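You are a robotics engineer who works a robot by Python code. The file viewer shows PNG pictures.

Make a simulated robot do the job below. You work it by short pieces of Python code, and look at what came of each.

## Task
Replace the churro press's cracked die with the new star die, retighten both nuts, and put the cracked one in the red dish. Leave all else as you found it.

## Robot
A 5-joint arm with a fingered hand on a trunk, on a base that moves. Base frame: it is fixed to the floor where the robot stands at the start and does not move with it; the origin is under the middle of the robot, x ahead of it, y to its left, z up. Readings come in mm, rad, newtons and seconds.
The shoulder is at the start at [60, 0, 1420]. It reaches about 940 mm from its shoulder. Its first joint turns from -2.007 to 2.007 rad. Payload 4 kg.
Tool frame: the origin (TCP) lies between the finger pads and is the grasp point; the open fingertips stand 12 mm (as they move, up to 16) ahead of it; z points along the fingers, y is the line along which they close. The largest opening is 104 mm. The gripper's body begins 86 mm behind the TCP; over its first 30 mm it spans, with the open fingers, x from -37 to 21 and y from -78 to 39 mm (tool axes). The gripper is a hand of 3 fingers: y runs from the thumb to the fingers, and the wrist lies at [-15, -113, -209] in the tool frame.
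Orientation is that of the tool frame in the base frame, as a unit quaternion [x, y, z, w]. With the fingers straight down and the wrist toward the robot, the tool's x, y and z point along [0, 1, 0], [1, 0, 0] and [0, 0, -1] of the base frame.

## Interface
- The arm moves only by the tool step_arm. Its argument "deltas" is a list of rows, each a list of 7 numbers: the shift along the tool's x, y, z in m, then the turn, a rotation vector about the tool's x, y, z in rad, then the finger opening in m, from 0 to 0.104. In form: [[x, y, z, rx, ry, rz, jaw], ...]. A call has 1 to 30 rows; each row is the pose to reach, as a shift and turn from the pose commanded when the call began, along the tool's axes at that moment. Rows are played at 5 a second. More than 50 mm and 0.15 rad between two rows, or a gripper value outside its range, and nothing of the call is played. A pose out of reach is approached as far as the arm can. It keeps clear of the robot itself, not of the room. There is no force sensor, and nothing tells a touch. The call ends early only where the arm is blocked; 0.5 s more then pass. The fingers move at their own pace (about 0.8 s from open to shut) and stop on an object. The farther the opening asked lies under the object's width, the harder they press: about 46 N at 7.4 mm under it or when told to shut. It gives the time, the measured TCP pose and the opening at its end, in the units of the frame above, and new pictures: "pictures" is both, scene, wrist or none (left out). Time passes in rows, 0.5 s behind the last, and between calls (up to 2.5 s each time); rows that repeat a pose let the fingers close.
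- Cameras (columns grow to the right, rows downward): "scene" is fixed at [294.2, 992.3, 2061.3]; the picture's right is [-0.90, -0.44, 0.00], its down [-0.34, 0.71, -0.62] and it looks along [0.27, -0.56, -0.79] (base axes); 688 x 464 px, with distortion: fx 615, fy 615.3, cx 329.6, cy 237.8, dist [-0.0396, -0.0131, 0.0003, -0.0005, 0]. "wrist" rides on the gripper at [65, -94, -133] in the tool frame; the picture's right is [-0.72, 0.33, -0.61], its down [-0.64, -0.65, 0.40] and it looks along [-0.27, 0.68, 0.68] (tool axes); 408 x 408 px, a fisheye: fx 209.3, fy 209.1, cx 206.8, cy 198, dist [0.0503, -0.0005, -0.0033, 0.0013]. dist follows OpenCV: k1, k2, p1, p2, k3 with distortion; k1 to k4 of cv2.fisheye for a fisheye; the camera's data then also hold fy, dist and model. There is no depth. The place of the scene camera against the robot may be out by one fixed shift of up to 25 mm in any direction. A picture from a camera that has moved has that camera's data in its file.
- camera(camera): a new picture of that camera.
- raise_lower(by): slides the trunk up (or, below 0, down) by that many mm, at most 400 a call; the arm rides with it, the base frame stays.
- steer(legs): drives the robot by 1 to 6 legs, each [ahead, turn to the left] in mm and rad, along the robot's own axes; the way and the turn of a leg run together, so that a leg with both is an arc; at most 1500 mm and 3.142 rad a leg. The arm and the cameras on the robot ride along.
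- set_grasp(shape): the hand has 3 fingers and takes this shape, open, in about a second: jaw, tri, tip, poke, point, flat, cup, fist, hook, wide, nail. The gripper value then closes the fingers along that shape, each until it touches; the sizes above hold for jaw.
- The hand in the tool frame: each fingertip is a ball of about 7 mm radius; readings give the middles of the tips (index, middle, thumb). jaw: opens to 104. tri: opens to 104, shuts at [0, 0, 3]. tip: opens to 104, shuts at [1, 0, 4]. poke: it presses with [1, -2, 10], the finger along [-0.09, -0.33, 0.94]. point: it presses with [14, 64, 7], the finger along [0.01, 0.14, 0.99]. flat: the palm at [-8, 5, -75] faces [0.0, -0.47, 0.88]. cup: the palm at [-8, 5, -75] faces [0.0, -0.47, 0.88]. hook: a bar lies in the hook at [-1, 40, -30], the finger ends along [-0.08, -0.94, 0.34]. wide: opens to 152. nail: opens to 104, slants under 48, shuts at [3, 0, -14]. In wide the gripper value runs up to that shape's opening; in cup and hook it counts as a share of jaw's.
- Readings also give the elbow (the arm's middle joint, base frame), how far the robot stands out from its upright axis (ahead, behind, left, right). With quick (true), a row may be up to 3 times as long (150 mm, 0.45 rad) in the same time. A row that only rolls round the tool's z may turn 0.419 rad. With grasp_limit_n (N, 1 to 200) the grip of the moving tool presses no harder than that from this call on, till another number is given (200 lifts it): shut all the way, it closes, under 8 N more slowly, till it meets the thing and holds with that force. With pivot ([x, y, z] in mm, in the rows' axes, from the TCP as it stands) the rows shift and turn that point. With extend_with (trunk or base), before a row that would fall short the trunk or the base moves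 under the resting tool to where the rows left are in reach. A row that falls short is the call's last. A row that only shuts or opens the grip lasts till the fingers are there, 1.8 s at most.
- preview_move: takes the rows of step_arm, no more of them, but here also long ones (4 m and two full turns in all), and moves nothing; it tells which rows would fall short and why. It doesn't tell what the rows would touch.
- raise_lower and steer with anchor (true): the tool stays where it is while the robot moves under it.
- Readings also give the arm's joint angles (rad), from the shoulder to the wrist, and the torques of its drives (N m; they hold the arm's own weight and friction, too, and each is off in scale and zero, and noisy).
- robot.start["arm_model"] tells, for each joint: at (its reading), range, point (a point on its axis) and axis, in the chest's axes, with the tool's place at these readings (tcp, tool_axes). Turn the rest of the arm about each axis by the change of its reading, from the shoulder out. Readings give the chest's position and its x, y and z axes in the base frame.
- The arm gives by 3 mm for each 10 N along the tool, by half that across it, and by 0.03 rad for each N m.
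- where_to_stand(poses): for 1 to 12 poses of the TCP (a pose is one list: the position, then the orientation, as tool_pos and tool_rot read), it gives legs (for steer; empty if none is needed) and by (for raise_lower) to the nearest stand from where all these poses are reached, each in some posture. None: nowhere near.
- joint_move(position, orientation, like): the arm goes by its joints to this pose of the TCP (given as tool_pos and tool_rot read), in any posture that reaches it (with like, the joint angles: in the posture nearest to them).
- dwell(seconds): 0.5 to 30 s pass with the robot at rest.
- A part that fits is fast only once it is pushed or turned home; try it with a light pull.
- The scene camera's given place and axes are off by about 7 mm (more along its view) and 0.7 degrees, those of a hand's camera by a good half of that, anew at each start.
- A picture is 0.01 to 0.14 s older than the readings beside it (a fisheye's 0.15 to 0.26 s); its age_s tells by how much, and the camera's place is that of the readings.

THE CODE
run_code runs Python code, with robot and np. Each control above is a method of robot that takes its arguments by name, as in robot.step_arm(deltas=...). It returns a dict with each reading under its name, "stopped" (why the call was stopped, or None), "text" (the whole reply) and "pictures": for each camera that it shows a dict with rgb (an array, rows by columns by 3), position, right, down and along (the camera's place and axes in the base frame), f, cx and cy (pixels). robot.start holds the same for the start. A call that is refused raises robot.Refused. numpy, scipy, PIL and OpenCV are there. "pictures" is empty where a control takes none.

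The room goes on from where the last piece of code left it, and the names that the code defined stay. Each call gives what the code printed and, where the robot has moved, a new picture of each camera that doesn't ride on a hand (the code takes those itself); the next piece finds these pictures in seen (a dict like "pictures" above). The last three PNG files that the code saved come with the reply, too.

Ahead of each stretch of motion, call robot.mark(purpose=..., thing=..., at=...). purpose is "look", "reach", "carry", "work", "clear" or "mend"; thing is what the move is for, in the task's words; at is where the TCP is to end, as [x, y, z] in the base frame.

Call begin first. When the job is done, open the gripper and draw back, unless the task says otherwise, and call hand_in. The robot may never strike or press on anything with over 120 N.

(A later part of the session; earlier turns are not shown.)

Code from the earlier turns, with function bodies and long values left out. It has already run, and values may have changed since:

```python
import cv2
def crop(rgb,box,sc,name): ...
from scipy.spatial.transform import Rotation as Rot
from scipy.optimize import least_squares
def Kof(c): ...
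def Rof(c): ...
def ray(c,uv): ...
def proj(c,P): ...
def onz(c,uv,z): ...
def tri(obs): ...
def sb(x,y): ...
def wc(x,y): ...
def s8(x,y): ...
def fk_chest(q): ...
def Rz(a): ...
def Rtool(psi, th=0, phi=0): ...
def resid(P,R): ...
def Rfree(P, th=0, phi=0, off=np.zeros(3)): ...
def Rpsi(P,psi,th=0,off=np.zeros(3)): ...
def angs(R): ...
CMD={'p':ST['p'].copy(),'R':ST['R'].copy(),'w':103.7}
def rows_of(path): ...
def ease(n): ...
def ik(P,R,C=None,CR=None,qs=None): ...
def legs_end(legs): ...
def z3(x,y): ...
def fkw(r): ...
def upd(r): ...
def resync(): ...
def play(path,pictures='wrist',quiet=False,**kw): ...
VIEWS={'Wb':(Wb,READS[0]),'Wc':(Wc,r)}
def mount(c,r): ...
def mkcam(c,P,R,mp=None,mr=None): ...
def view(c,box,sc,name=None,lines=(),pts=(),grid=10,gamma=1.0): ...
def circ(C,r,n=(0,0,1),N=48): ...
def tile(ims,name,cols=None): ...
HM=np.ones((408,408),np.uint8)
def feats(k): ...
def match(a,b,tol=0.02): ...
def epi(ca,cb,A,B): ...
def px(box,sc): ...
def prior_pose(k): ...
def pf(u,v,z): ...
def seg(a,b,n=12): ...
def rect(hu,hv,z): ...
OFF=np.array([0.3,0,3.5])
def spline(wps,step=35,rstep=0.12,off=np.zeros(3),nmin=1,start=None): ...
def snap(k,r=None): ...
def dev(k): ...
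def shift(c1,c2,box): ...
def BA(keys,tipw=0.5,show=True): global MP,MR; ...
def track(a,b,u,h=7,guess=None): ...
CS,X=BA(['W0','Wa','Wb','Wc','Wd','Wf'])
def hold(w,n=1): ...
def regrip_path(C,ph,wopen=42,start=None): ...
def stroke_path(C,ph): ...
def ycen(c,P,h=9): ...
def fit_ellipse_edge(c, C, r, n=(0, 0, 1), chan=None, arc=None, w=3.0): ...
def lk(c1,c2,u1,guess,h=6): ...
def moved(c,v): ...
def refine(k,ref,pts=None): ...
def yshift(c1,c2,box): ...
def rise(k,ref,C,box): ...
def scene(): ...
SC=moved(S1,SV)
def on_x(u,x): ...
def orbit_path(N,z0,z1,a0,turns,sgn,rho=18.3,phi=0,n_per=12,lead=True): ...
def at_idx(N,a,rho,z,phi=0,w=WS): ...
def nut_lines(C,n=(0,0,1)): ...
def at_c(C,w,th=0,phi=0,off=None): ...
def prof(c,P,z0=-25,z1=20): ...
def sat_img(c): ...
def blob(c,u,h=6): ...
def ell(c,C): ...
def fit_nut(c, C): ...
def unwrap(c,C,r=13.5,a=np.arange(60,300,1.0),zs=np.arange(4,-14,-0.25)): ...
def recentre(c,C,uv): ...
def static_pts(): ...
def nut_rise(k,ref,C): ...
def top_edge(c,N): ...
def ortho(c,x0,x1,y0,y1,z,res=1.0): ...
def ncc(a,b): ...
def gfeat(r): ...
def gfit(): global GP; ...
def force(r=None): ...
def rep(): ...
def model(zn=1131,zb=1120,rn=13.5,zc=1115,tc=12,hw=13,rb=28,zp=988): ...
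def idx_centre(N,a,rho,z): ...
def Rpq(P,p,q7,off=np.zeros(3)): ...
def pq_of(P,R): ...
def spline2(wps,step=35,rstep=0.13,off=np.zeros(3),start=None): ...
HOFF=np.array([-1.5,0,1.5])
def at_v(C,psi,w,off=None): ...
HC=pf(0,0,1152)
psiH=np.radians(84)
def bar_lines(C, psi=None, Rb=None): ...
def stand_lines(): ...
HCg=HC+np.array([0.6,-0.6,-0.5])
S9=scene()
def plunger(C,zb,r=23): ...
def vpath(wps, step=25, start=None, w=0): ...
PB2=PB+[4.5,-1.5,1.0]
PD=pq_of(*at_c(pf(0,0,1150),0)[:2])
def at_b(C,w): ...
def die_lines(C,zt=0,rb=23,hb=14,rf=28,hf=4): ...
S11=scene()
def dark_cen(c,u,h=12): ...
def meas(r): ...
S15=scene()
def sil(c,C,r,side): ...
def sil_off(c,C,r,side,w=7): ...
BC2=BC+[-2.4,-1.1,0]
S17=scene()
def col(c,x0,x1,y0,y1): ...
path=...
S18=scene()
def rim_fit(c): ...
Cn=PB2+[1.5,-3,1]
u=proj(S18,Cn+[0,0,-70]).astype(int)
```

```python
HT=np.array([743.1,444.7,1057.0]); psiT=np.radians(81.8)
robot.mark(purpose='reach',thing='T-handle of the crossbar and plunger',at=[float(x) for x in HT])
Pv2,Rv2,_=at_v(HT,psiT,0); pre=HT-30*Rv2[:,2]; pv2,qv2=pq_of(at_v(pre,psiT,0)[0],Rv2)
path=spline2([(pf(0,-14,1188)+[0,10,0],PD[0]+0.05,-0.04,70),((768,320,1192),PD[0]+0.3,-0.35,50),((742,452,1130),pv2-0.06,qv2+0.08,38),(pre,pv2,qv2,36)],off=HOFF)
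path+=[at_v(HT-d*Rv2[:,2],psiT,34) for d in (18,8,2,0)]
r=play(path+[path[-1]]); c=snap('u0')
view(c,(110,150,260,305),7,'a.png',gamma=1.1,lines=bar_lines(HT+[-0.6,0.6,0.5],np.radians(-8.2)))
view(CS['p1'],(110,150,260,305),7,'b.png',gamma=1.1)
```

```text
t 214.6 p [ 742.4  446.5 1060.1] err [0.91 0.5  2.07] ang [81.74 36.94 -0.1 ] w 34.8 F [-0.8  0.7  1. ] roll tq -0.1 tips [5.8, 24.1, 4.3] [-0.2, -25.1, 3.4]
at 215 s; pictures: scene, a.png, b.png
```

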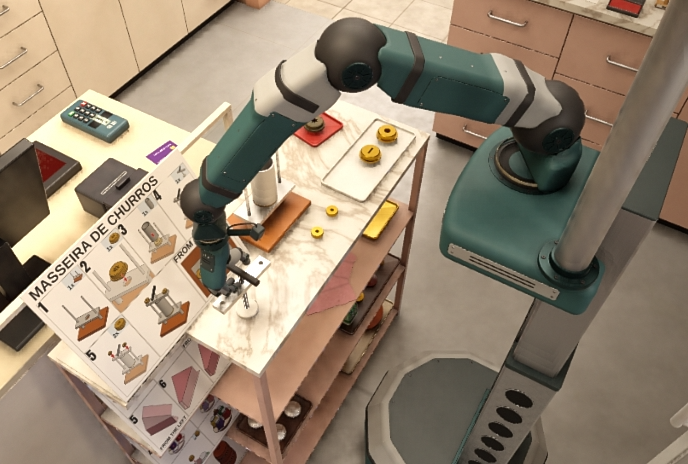

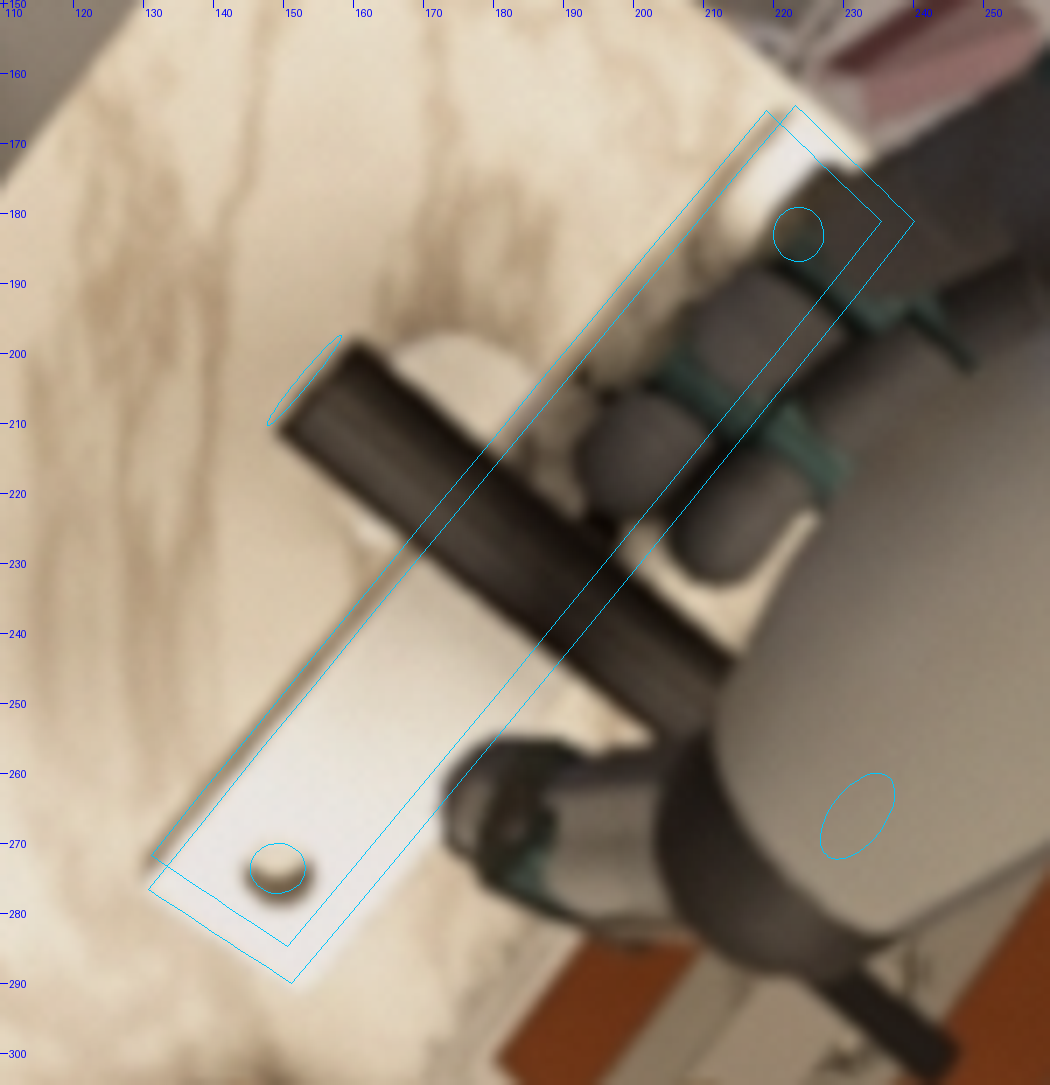

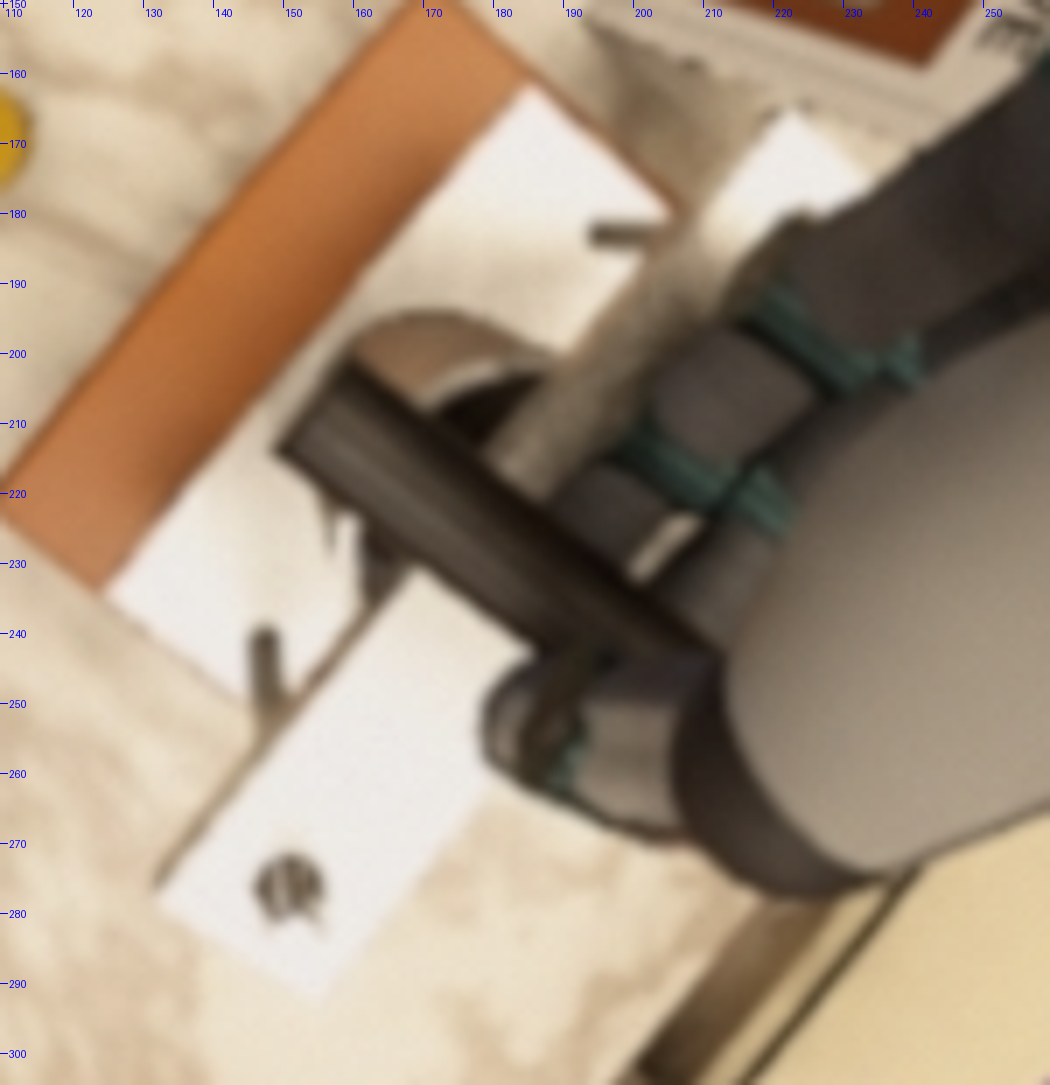

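```python
r=play([at_v(HT,psiT,0)],grasp_limit_n=16); snap('u1')
robot.mark(purpose='carry',thing='crossbar with plunger',at=[float(x) for x in HCg])
path=vpath([(HT+[0,0,25],psiT),((742,405,1150),psiT),((750,272,1242),psiH),(HCg+[-45,8,108],psiH),(HCg+[-2,0,99],psiH)],step=20)
r=play(path+[path[-1]]*2); snap('u2'); S19=scene()
Cn=HC+[-2,0,100]
view(S19,(215,85,300,185),11,'b.png',gamma=1.2,lines=bar_lines(Cn,np.radians(-6))+plunger(Cn,-138,23.5)+[circ(pf(0,0,1103),25)])
view(CS['u2'],(110,150,260,305),8,'a.png',lines=bar_lines(Cn,np.radians(-6))+stand_lines()+plunger(Cn,-138,23.5)[1:],gamma=1.2)
```

```text
t 215.9 p [ 742.2  446.8 1059.9] err [0.81 0.66 1.97] ang [81.74 36.94 -0.1 ] w 8.7 F [-1.   1.2  0.1] roll tq -0.09 tips [6.0, 13.4, 3.9] [-0.4, -12.6, 2.4]
t 220.4 p [ 829.   202.8 1253.5] err [-0.93  0.88  1.16] ang [83.92 37.13  0.25] w 7.8 F [ 0.3  0.2 -5.8] roll tq -0.06 tips [6.0, 11.9, 4.4] [-0.3, -9.9, 2.0]
at 220 s; pictures: scene, b.png, a.png
```

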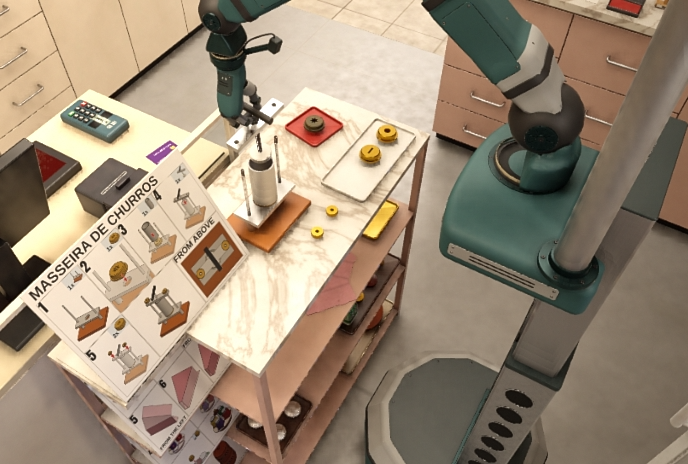

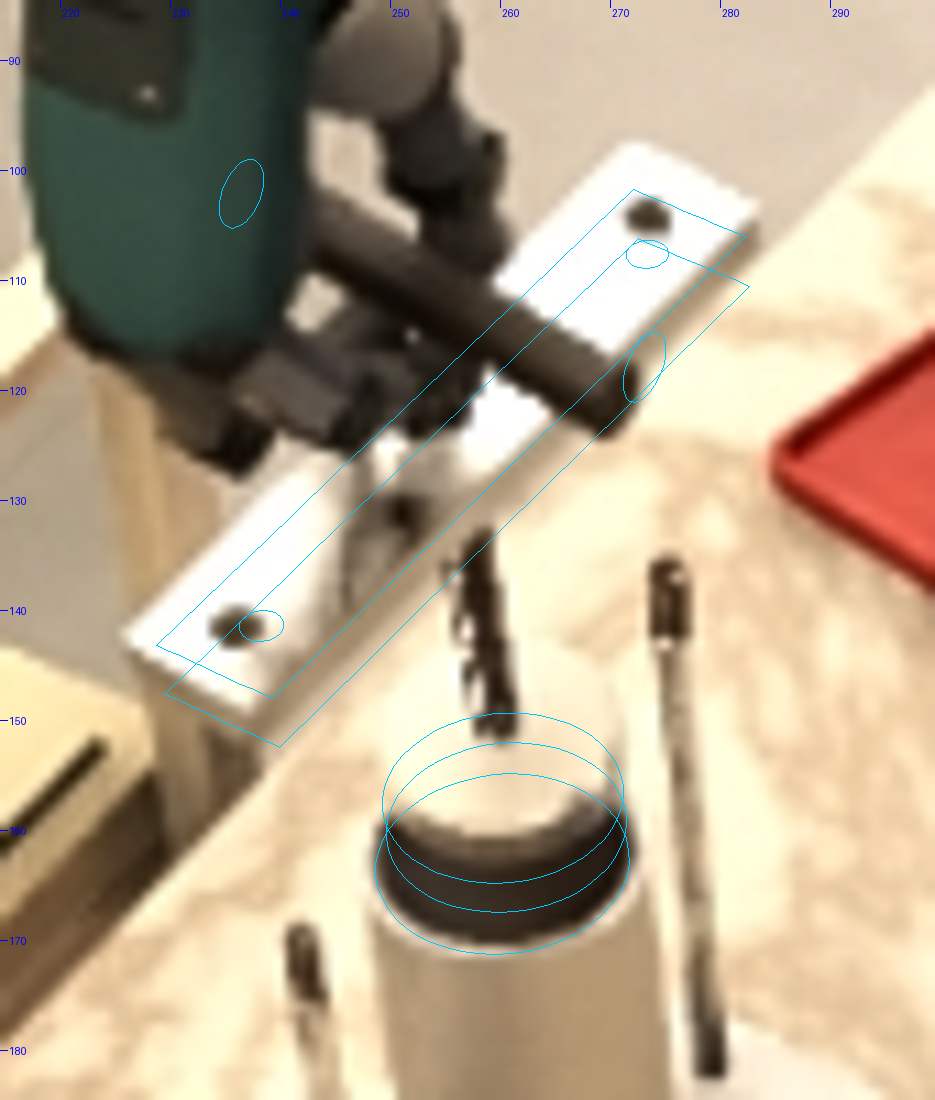

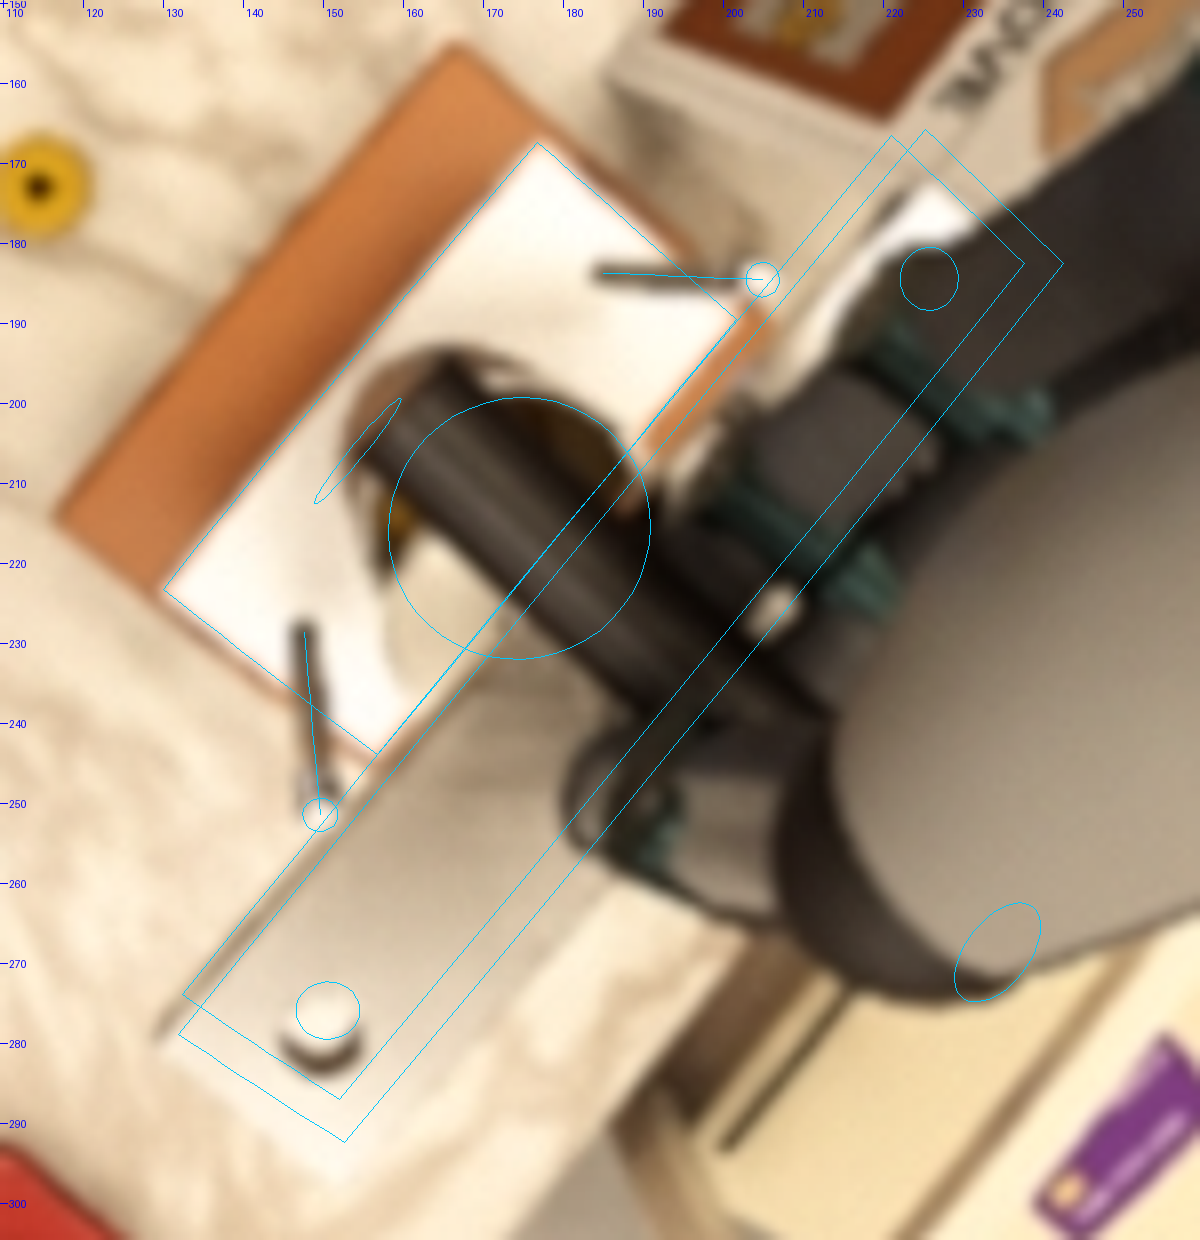

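```python
tile([view(CS[k],(120,160,240,300),5,gamma=1.3) for k in ('p4','u2')],'a.png')
tile([view(x,(222,92,290,175),10,gamma=1.3) for x in (S9,S19)],'b.png')
def blobc(c,u,h=4):
    x0,y0=int(round(u[0]))-h,int(round(u[1]))-h; a=c['rgb'][y0:y0+2*h+1,x0:x0+2*h+1].astype(float).mean(-1); bg=np.percentile(a,75); m=np.clip((0.8*bg-a)/(0.4*bg),0,1); yy,xx=np.mgrid[:2*h+1,:2*h+1]
    return np.array([x0+(m*xx).sum()/m.sum(),y0+(m*yy).sum()/m.sum()])
print(blobc(S9,(272.6,110.6)),blobc(S9,(238,144.2),3),blobc(S19,(273.5,104.2)),blobc(S19,(236,141.5),3))
```

```text
[272.68 110.72] [237.81 144.65] [273.48 104.27] [236.09 141.76]
at 220 s; pictures: a.png, b.png
```

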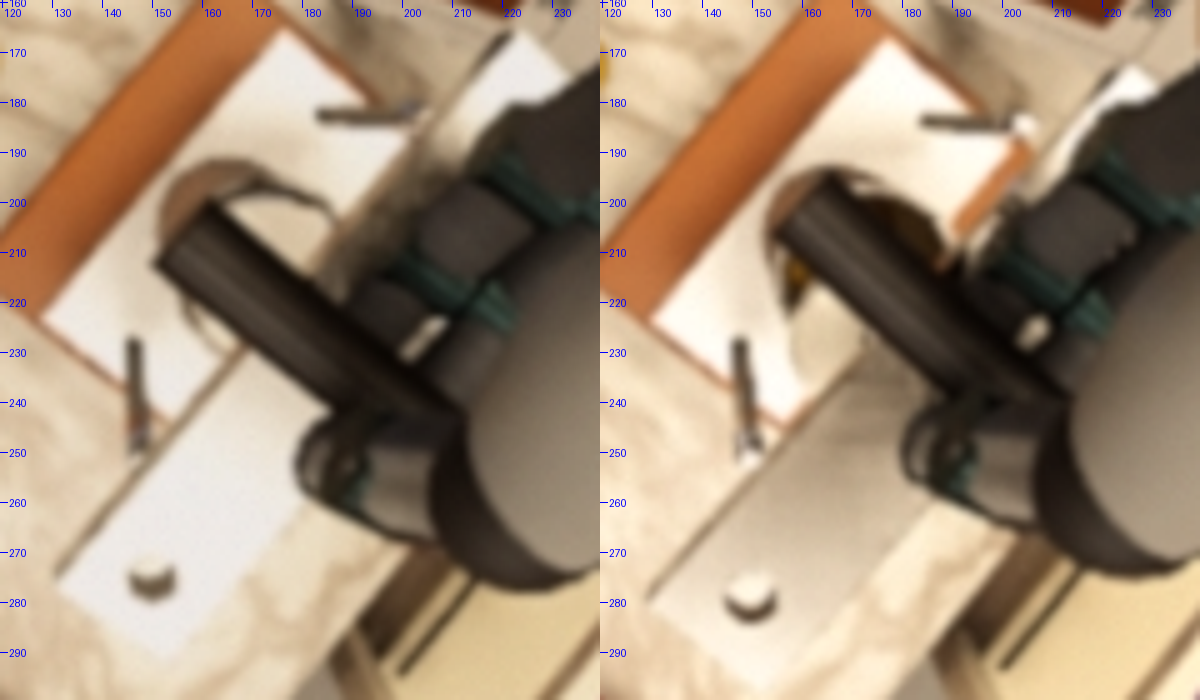

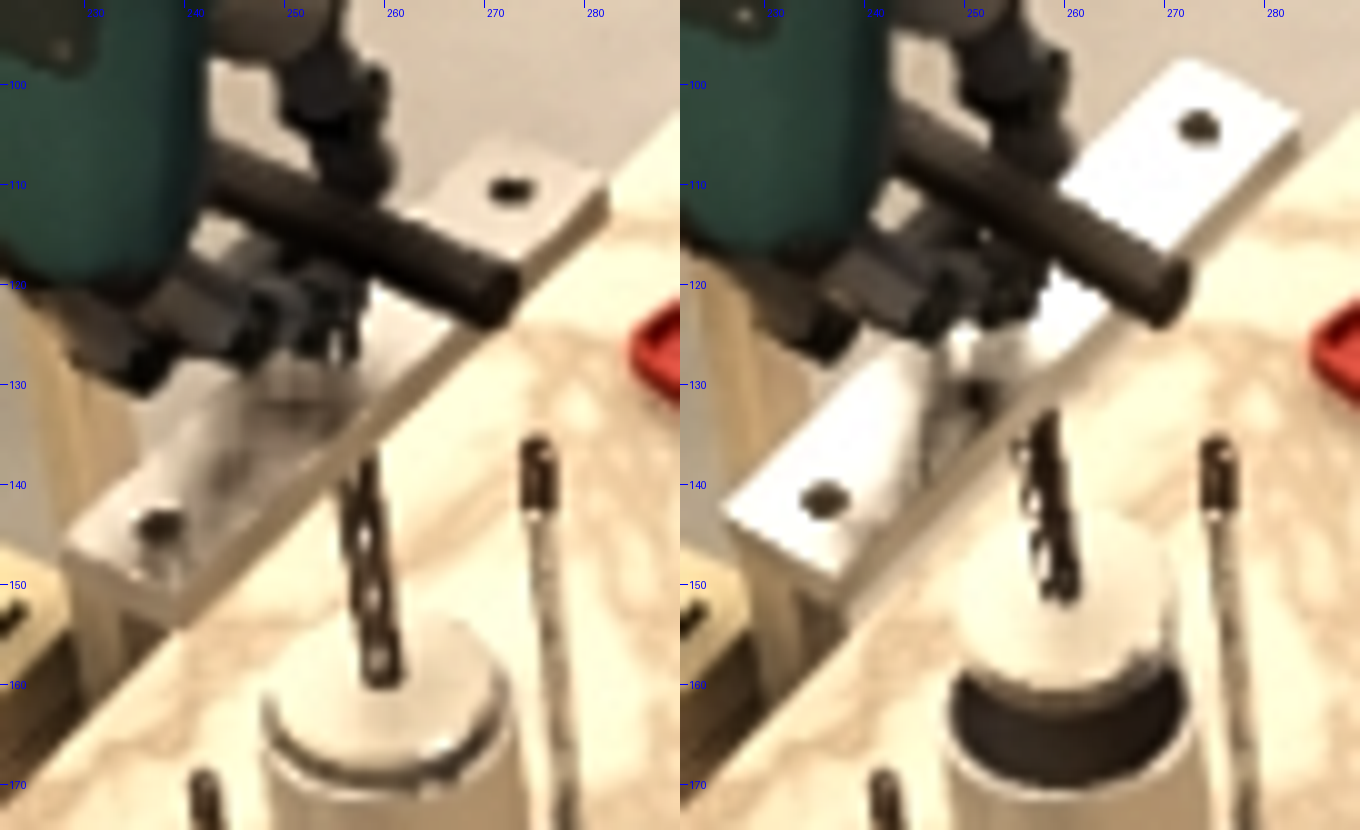

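```python
MPTS={'hR':(0,-60,-37),'hL':(0,60,-37),'cRb':(-13,-74,-49),'cLt':(-13,74,-37),'hN':(-44,0,0),'foot':(0,0,-130),'dnear':(-11,20,-130)}
REFC=HC+[0,0,91]; REFR=Rz(np.radians(-6))
REFW={'hR':(150.0,275.6),'cRb':(130.7,275.3),'cLt':(223.8,165.0),'hN':(155.6,205.6)}
REFS={'hR':(272.68,110.72),'hL':(237.81,144.5),'foot':(259.8,159.0),'hN':(272.0,121.3),'dnear':(259.3,168.3)}
def fit_bar(cw,ow,cs,os_,x0=None,extra=None):
    T=lambda x,n: x[:3]+Rot.from_rotvec(x[3:]/100).as_matrix()@REFR@np.array(MPTS[n],float); xr=np.r_[REFC,0,0,0]
    def f(x):
        r_=[proj(cw,T(x,n))-proj(CS['p4'],T(xr,n))-(np.array(u)-REFW[n]) for n,u in ow.items()]
        r_+=[(proj(cs,T(x,n))-proj(S9,T(xr,n))-(np.array(u)-REFS[n]))*2 for n,u in os_.items()]
        return np.concatenate(r_+([extra(x)] if extra else []))
    o=least_squares(f,xr if x0 is None else x0); x=o.x; Rb=Rot.from_rotvec(x[3:]/100).as_matrix()@REFR
    print('handle',x[:3],'rot deg',np.degrees(x[3:]/100),'res',o.fun)
    for n,t in (('foot',pf(0,0,0)),('hR',pf(-60,0,0)),('hL',pf(60,0,0))): print(n,T(x,n)-t)
    return x[:3],Rb
print(refine('u2','p4'))
Cb,Rb2=fit_bar(CS['u2'],{'hR':(149.7,279.7),'cRb':(128.8,280.0),'cLt':(225.5,171.7),'hN':(159.6,200.0)},S19,{'hR':(273.48,104.27),'hL':(236.09,141.76),'foot':(259.5,150.5),'hN':(271.0,120.6),'dnear':(259.3,160.3)})
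def disc(C,Rb,r=22.5): return [circ(C+Rb@[0,0,-130],r,Rb[:,2]),circ(C+Rb@[0,0,-138],r,Rb[:,2])]
view(S19,(222,92,290,175),12,'b.png',gamma=1.4,lines=bar_lines(Cb,Rb=Rb2)+disc(Cb,Rb2))
view(CS['u2'],(120,160,240,300),9,'a.png',lines=bar_lines(Cb,Rb=Rb2)+disc(Cb,Rb2)[:1],gamma=1.4)
```

```text
(array([-3.7 , -1.18,  3.82,  0.51, -1.41,  0.64]), np.float64(0.1937426368880324), 10)
handle [ 828.76  205.   1254.5 ] rot deg [-7.08 -4.47 -3.25] res [ 0.81 -0.86  1.67 -0.89  0.23  0.31  1.92  0.5   1.32  0.04  1.79 -0.47  0.9  -0.85  1.66  0.08 -0.63 -0.07]
foot [   5.8   -12.93 1125.88]
hR [  -4.73   -0.4  1224.6 ]
hL [   2.52   -2.15 1211.19]
at 220 s; pictures: b.png, a.png
```

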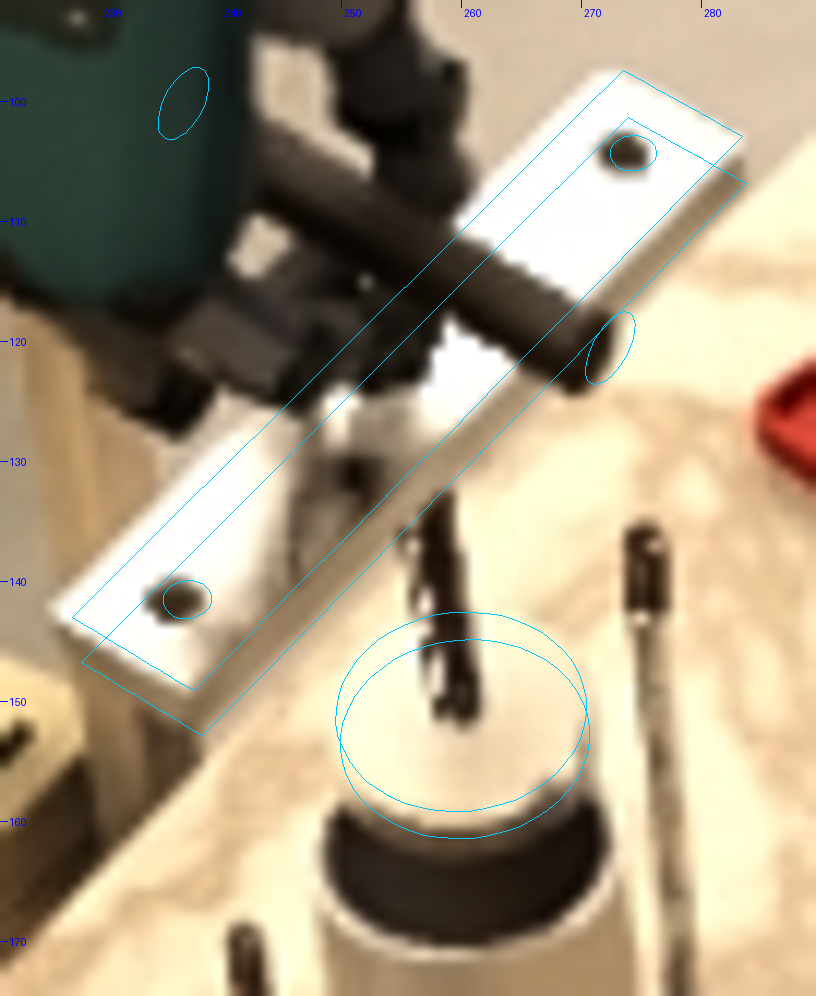

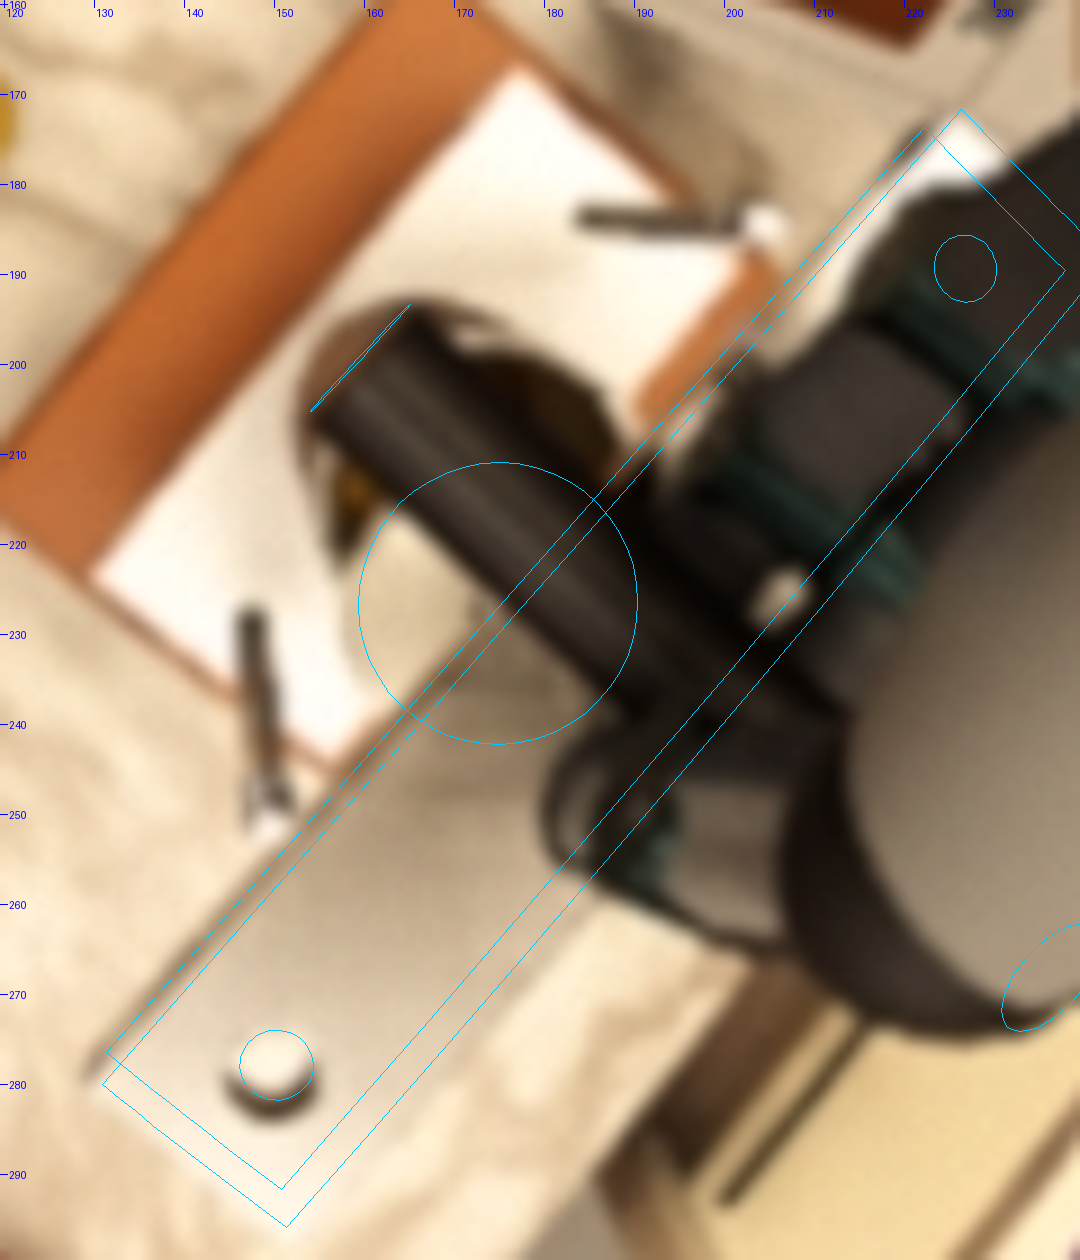

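```python
def static_pts():
    return np.array([pf(60,0,989),pf(-60,0,989),pf(74,-35,988),pf(-74,-35,988),X['bL'],X['bR'],X['sheet'],np.array([690.5,-87.5,950.])])
def refine2(k,ref,extra=()):
    c1,c2=CS[ref],mkcam(VIEWS[k][0],*prior_pose(k)); P=np.vstack([static_pts()]+[np.reshape(e,(-1,3)) for e in extra]); u1=proj(c1,P)
    ok=np.array([10<u[0]<398 and 10<u[1]<398 and HM[int(u[1]),int(u[0])]>0 for u in u1]); P=P[ok];u1=u1[ok]
    u2,st=lk(c1,c2,u1,proj(c2,P))
    o=least_squares(lambda v:np.r_[((proj(moved(c2,v),P[st])-u2[st])).ravel()/0.2,v[:3]/1.0,v[3:]/0.5],np.zeros(6),loss='soft_l1')
    CS[k]=moved(c2,o.x); return o.x,(o.fun[:-6]*0.2).round(1)
NUTS_T=[onz(CS['p4'],blobc(CS['p4'],(112.2,171.3),3),934.5)]; print(NUTS_T)
print(refine2('u2','p4',NUTS_T))
Cb,Rb2=fit_bar(CS['u2'],{'hR':(149.7,279.7),'cRb':(128.8,280.0),'cLt':(225.5,171.7),'hN':(159.6,200.0)},S19,{'hR':(273.48,104.27),'hL':(236.09,141.76),'foot':(259.5,150.5),'hN':(271.0,120.6),'dnear':(259.3,160.3)})
view(S19,(222,92,290,175),12,'b.png',gamma=1.4,lines=bar_lines(Cb,Rb=Rb2)+disc(Cb,Rb2))
view(CS['u2'],(120,160,240,300),9,'a.png',lines=bar_lines(Cb,Rb=Rb2)+disc(Cb,Rb2)[:1]+[circ(pf(0,0,1103),24.5)],gamma=1.4)
```

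```text
[array([700.06, 195.62, 934.5 ])]
(array([ 0.01,  0.04,  2.14, -0.  ,  0.15,  0.13]), array([-0.3, -0. ,  0.3,  0.2,  0.1, -0. ,  0.1,  0.1, -0.1,  0. , -0.2,  0. ,  0.2, -0.2, -0. , -0. , -0. , -0. ]))
handle [ 830.15  205.34 1254.05] rot deg [-7.25 -3.99 -3.29] res [-0.13 -0.31  0.63 -0.37 -0.14 -0.16  0.75  0.34  0.31  0.07  0.81 -0.16  0.71 -0.62  0.26 -0.01 -0.82  0.15]
foot [   6.09  -12.94 1125.4 ]
hR [  -3.67   -0.13 1224.38]
hL [   3.62   -1.94 1210.49]
at 220 s; pictures: b.png, a.png
```

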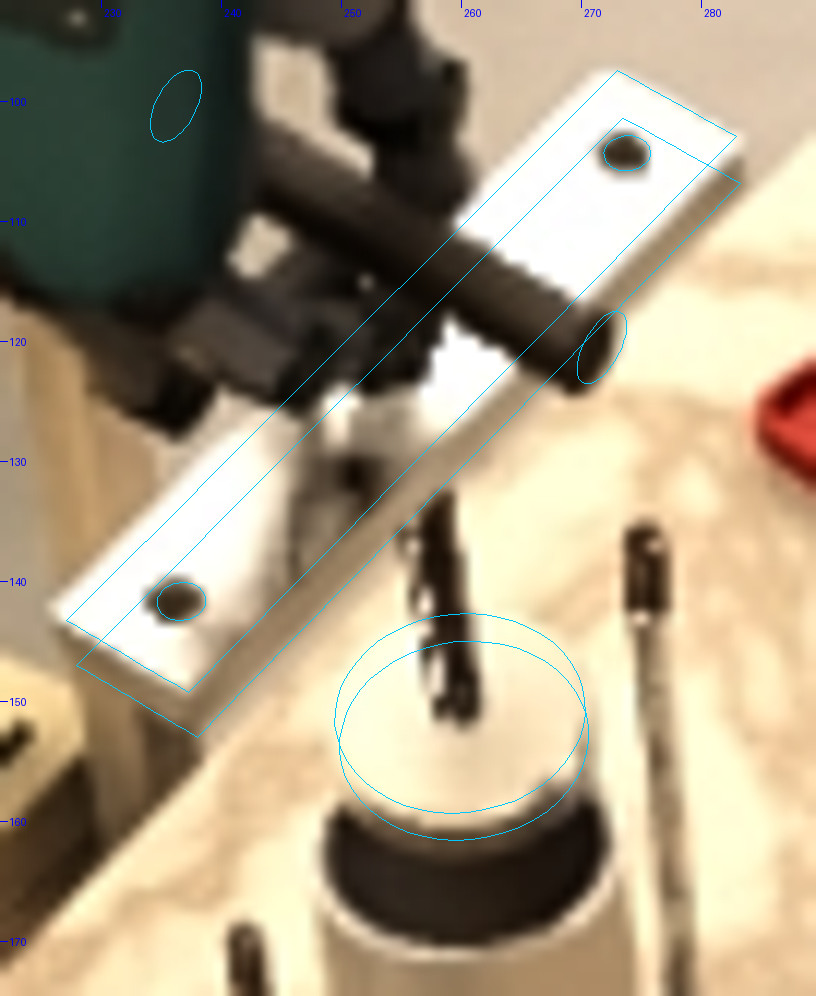

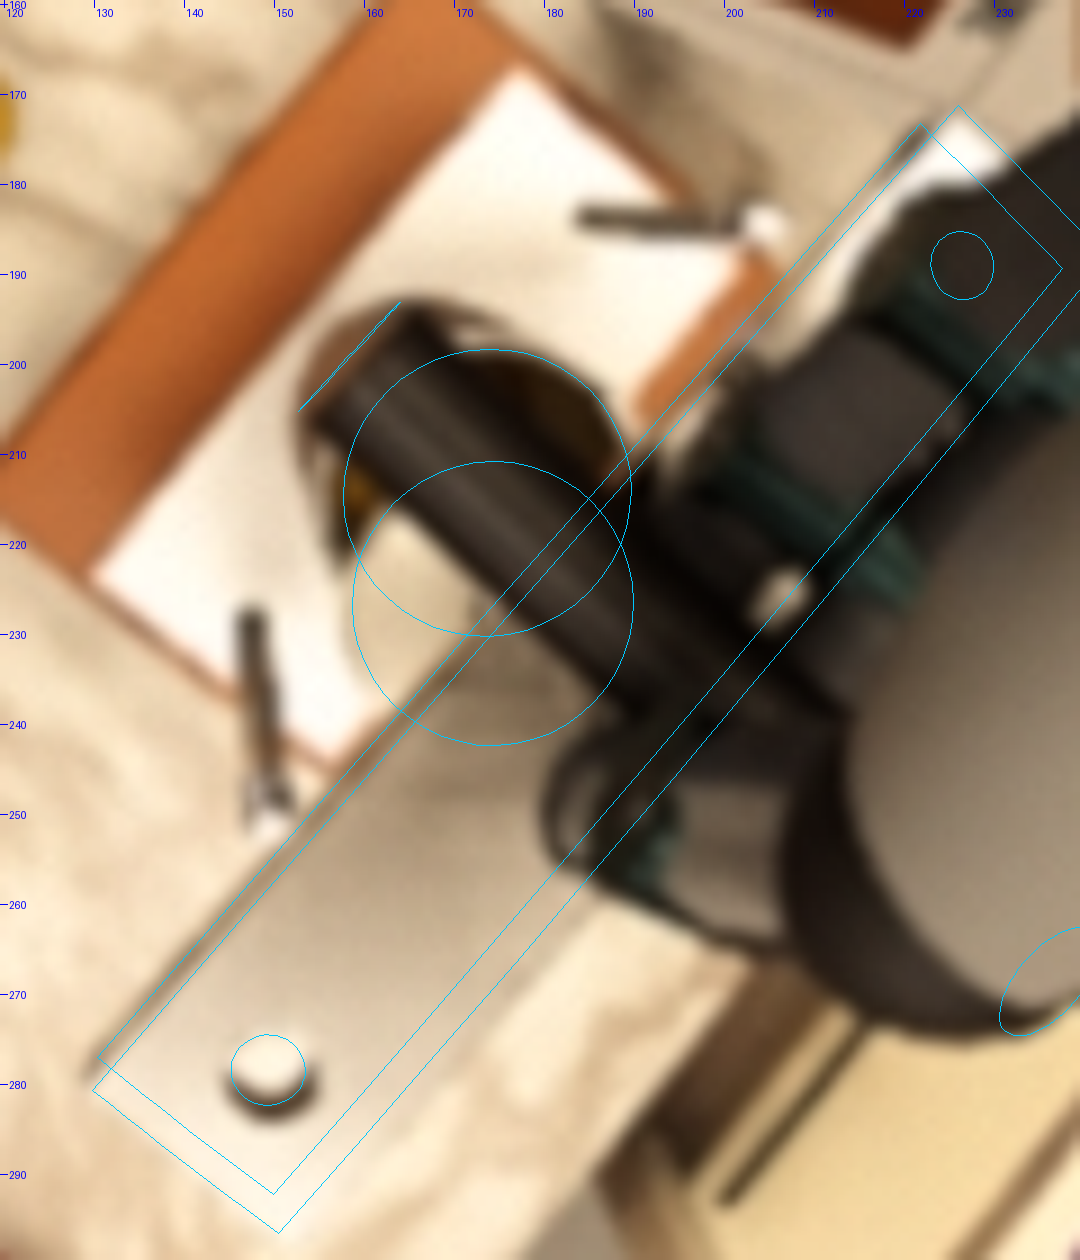

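```python
def inhand(Cb,Rb): return CMD['R'].T@(Cb-CMD['p']),CMD['R'].T@Rb
IH=inhand(Cb,Rb2)
def bar_pose(target,local,w=0):
    # hand pose that puts the bar's point `local` at target, bar as near upright and square as the arm allows
    off=IH[0]+IH[1]@np.array(local,float)
    f=lambda x: Rot.from_matrix(Rpq(target,x[0],x[1],off)@IH[1]@REFR.T).as_rotvec()
    o=least_squares(f,pq_of(CMD['p'],CMD['R'])); R=Rpq(target,*o.x,off); return (np.array(target)-R@off,R,w),np.degrees(o.fun)
MOUTH=pf(0,0,0)+[0.2,-0.6,0]
P1,res=bar_pose(MOUTH+[0,0,1111.5],(0,0,-138)); print(P1[0],CMD['p'],res)
def between(A,B,n):
    pa,pb=pq_of(A[0],A[1]),pq_of(B[0],B[1]); out=[]
    for t in ease(n):
        P=A[0]+(B[0]-A[0])*t; out.append((P,Rpq(P,pa[0]+(pb[0]-pa[0])*t,pa[1]+(pb[1]-pa[1])*t),B[2]))
    return out
cur=lambda:(CMD['p'].copy(),CMD['R'].copy(),CMD['w'])
path=between(cur(),P1,5)
r=play(path+[path[-1]]*2); snap('u3'); S20=scene(); print(refine2('u3','p4',NUTS_T)[0])
def pred(): return CMD['p']+CMD['R']@IH[0],CMD['R']@IH[1]
Cb,Rb2=pred()
view(S20,(222,92,290,175),12,'b.png',gamma=1.4,lines=bar_lines(Cb,Rb=Rb2)+disc(Cb,Rb2))
view(CS['u3'],(120,160,240,300),9,'a.png',lines=bar_lines(Cb,Rb=Rb2)+disc(Cb,Rb2)[:1]+[circ(pf(0,0,1103),24.5)],gamma=1.4)
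```

```text
[ 830.1   215.85 1245.97] [ 829.81  202.09 1251.7 ] [-7.54 -0.98  0.42]
t 222.0 p [ 829.2  214.7 1246.1] err [-0.87 -0.89  0.8 ] ang [89.89 37.49  3.96] w 8.1 F [ 0.5 -0.9 -6. ] roll tq 0.05 tips [6.0, 11.9, 4.4] [-0.3, -9.9, 2.0]
[ 0.57 -0.14  1.79  0.01 -0.1   0.03]
at 222 s; pictures: scene, b.png, a.png
```

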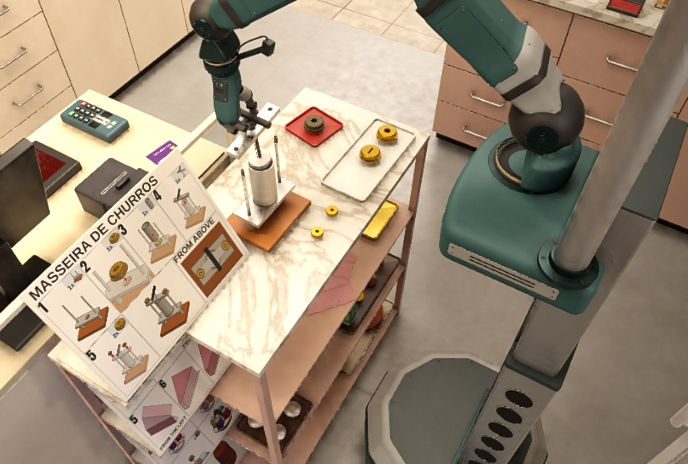

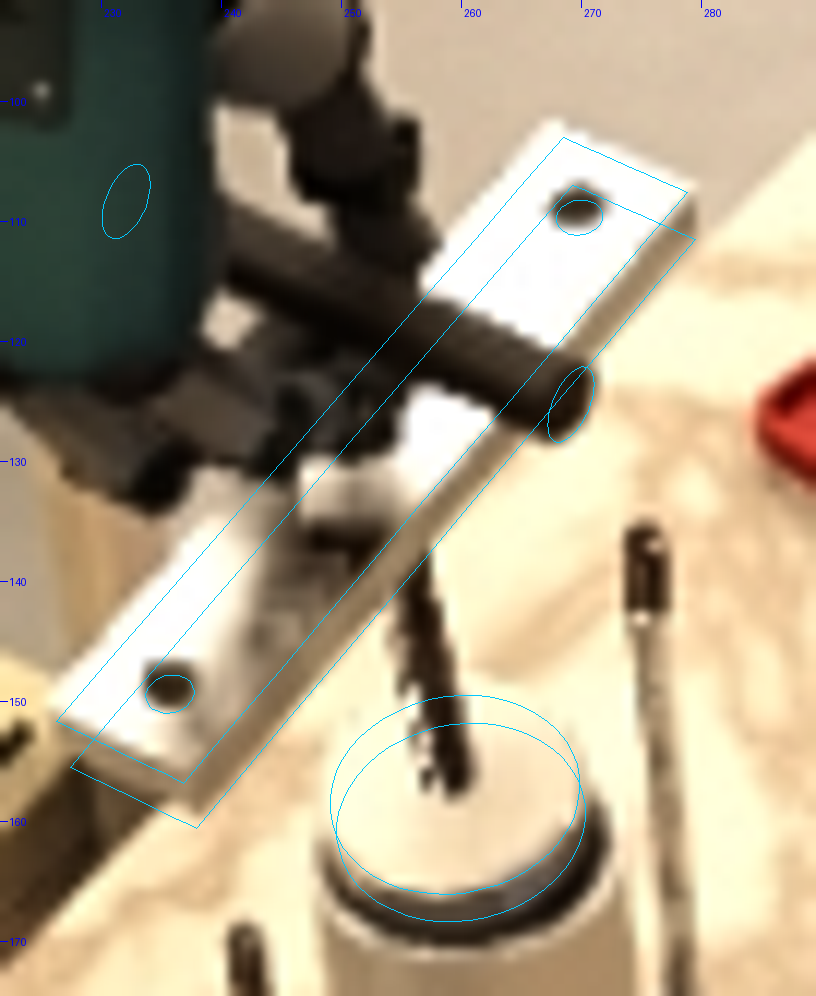

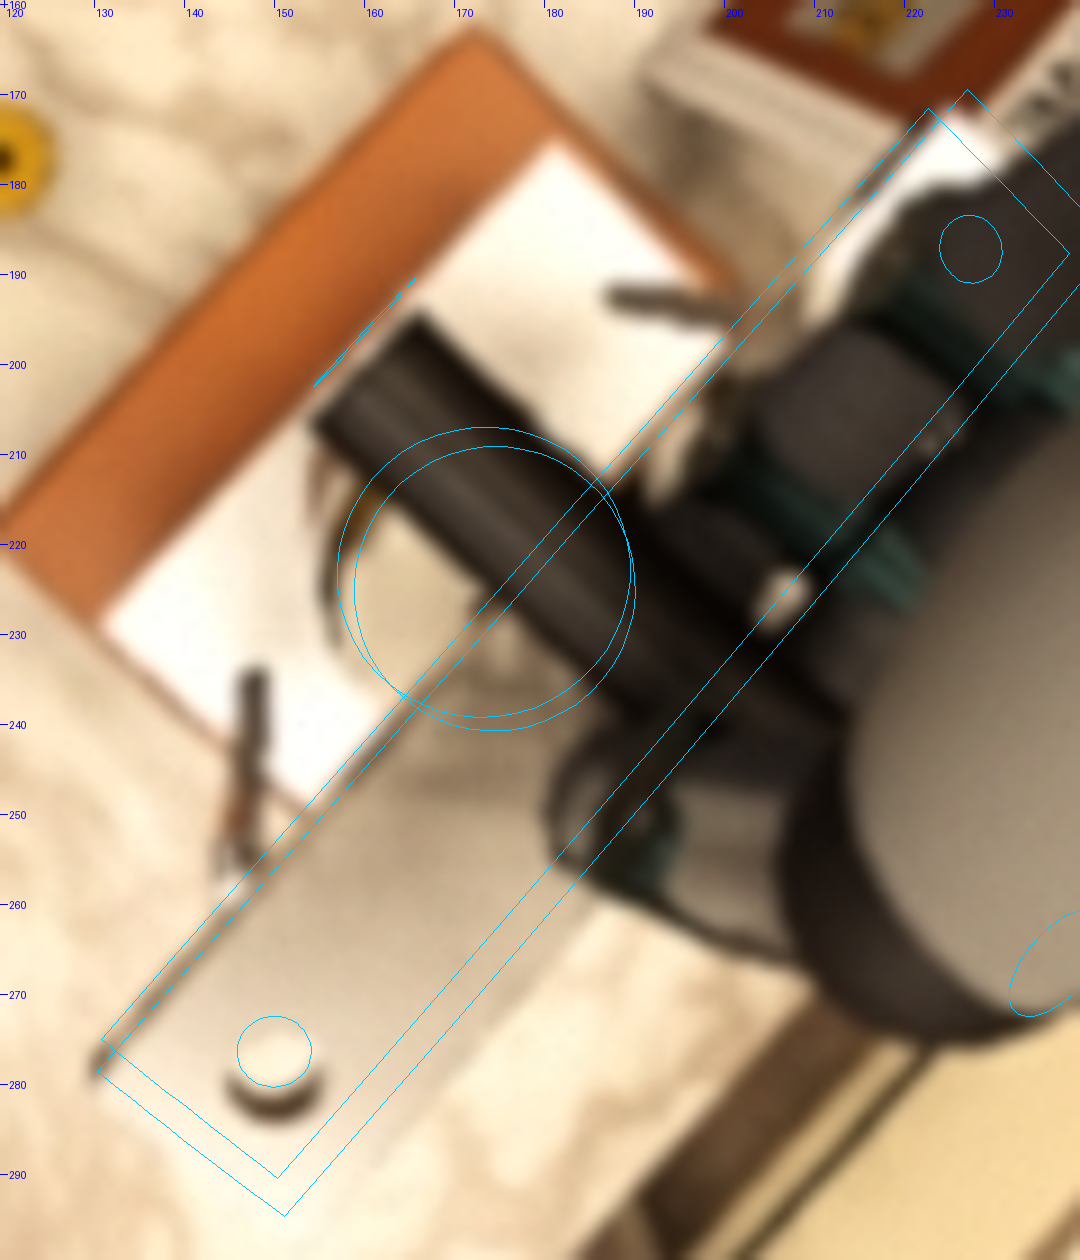

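```python
OW={'hR':(150.0,279.7),'cRb':(129.6,279.7),'cLt':(225.3,171.5),'hN':(159.8,200.2)}
Cb,Rb2=fit_bar(CS['u3'],OW,S20,{'hR':blobc(S20,(269.5,109),3),'hL':blobc(S20,(235.5,148.7),3),'foot':(258.8,156.9),'hN':(269.0,125.0),'dnear':(258.5,166.1)})
print('disc bottom',Cb+Rb2@[0,0,-138]-pf(0,0,0))
def rimS(c): 
    e=fit_ellipse_edge(c,pf(0,0,1103),24.5,chan=lambda a:-a.mean(-1),w=2.5); e=e[e[:,2]>15]; return np.array(cv2.fitEllipse(e[:,:2].astype(np.float32))[0])
u=rimS(S18); e=fit_ellipse_edge(CS['t4'],pf(0,0,1103),24.5,chan=lambda a:-a.mean(-1),w=4); e=e[e[:,2]>15]; v=np.array(cv2.fitEllipse(e[:,:2].astype(np.float32))[0])
print(onz(S18,u,1103)-pf(0,0,0),onz(CS['t4'],v,1103)-pf(0,0,0),tri([(S18,u),(CS['t4'],v)])[0]-pf(0,0,0))
tile([view(CS[k],(145,195,195,245),13,gamma=1.4) for k in ('p4','u3')],'a.png')
```

```text
handle [ 830.51  216.92 1247.93] rot deg [-7.34 -1.98  0.85] res [ 0.09 -0.29  0.5   0.05 -0.01 -0.13  0.23  0.15  0.23  0.71 -0.18 -0.34  0.1  -1.32  0.41 -0.08  0.29  0.72]
foot [   2.5    -1.3  1119.08]
hR [  -0.03   10.95 1218.69]
hL [  -1.56   10.17 1203.83]
disc bottom [   2.78   -2.32 1111.15]
[   1.05   -2.17 1103.  ] [  -1.7    -1.67 1103.  ] [  -0.73   -1.38 1103.72]
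at 222 s; pictures: a.png
```

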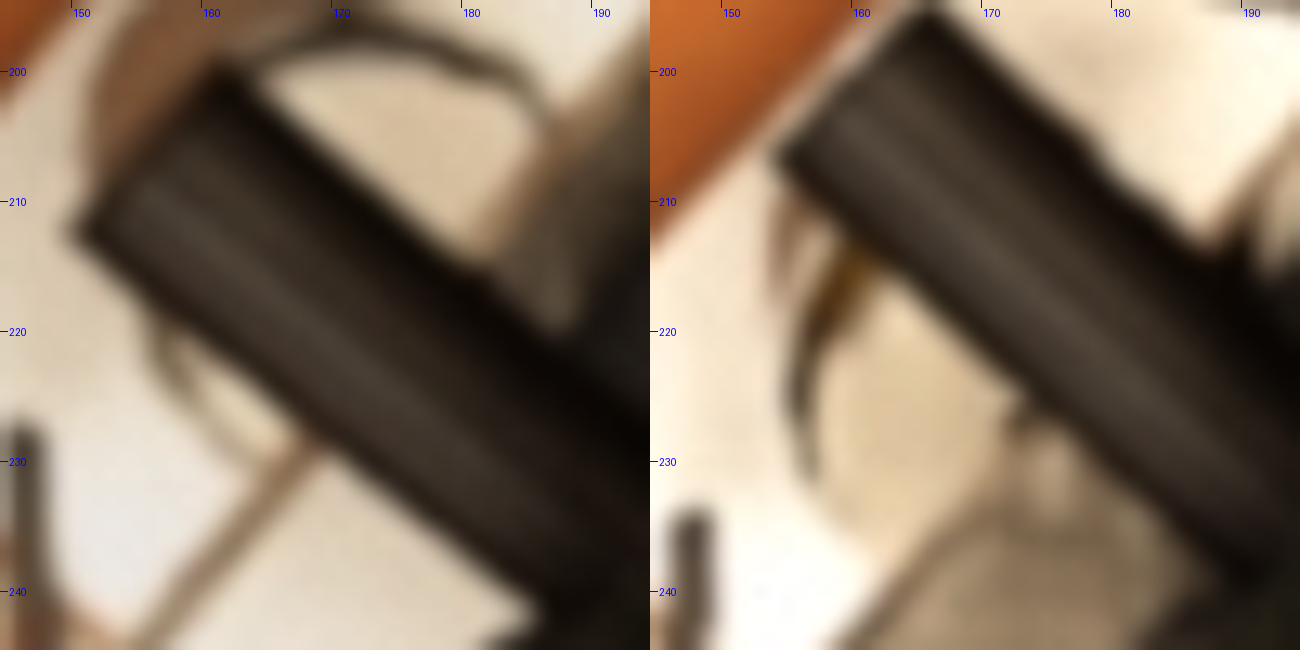

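```python
IH=inhand(Cb,Rb2)
def shifted(A,d): 
    P=A[0]+np.array(d,float); return (P,Rpq(P,*pq_of(A[0],A[1])),A[2])
MOUTH=pf(0,0,0)+[0.3,-0.8,0]
path=[bar_pose(MOUTH+[0,0,z],(0,0,-138))[0] for z in (1109.5,1107,1103,1098,1093,1089,1089)]
print(bar_pose(MOUTH+[0,0,1089],(0,0,-138))[1])
r=play(path); snap('u4'); S21=scene(); print(refine2('u4','u3')[0]); Cb,Rb2=pred()
view(S21,(222,92,290,185),12,'b.png',gamma=1.4,lines=bar_lines(Cb,Rb=Rb2)+disc(Cb,Rb2)+[circ(pf(0,0,1103),25)])
view(CS['u4'],(120,160,240,300),9,'a.png',lines=bar_lines(Cb,Rb=Rb2)+disc(Cb,Rb2)[:1]+[circ(pf(0,0,1103),24.5)],gamma=1.4)
```

```text
[-7.5  -1.    0.55]
t 223.7 p [ 829.9  217.  1223.4] err [-0.14 -0.43  0.17] ang [90.28 37.73  5.43] w 8.1 F [ 0.2  0.5 -5.5] roll tq -0.02 tips [6.0, 11.9, 4.4] [-0.3, -9.9, 2.0]
[ 0.19  0.23  2.01 -0.09  0.08  0.18]
at 224 s; pictures: scene, b.png, a.png
```

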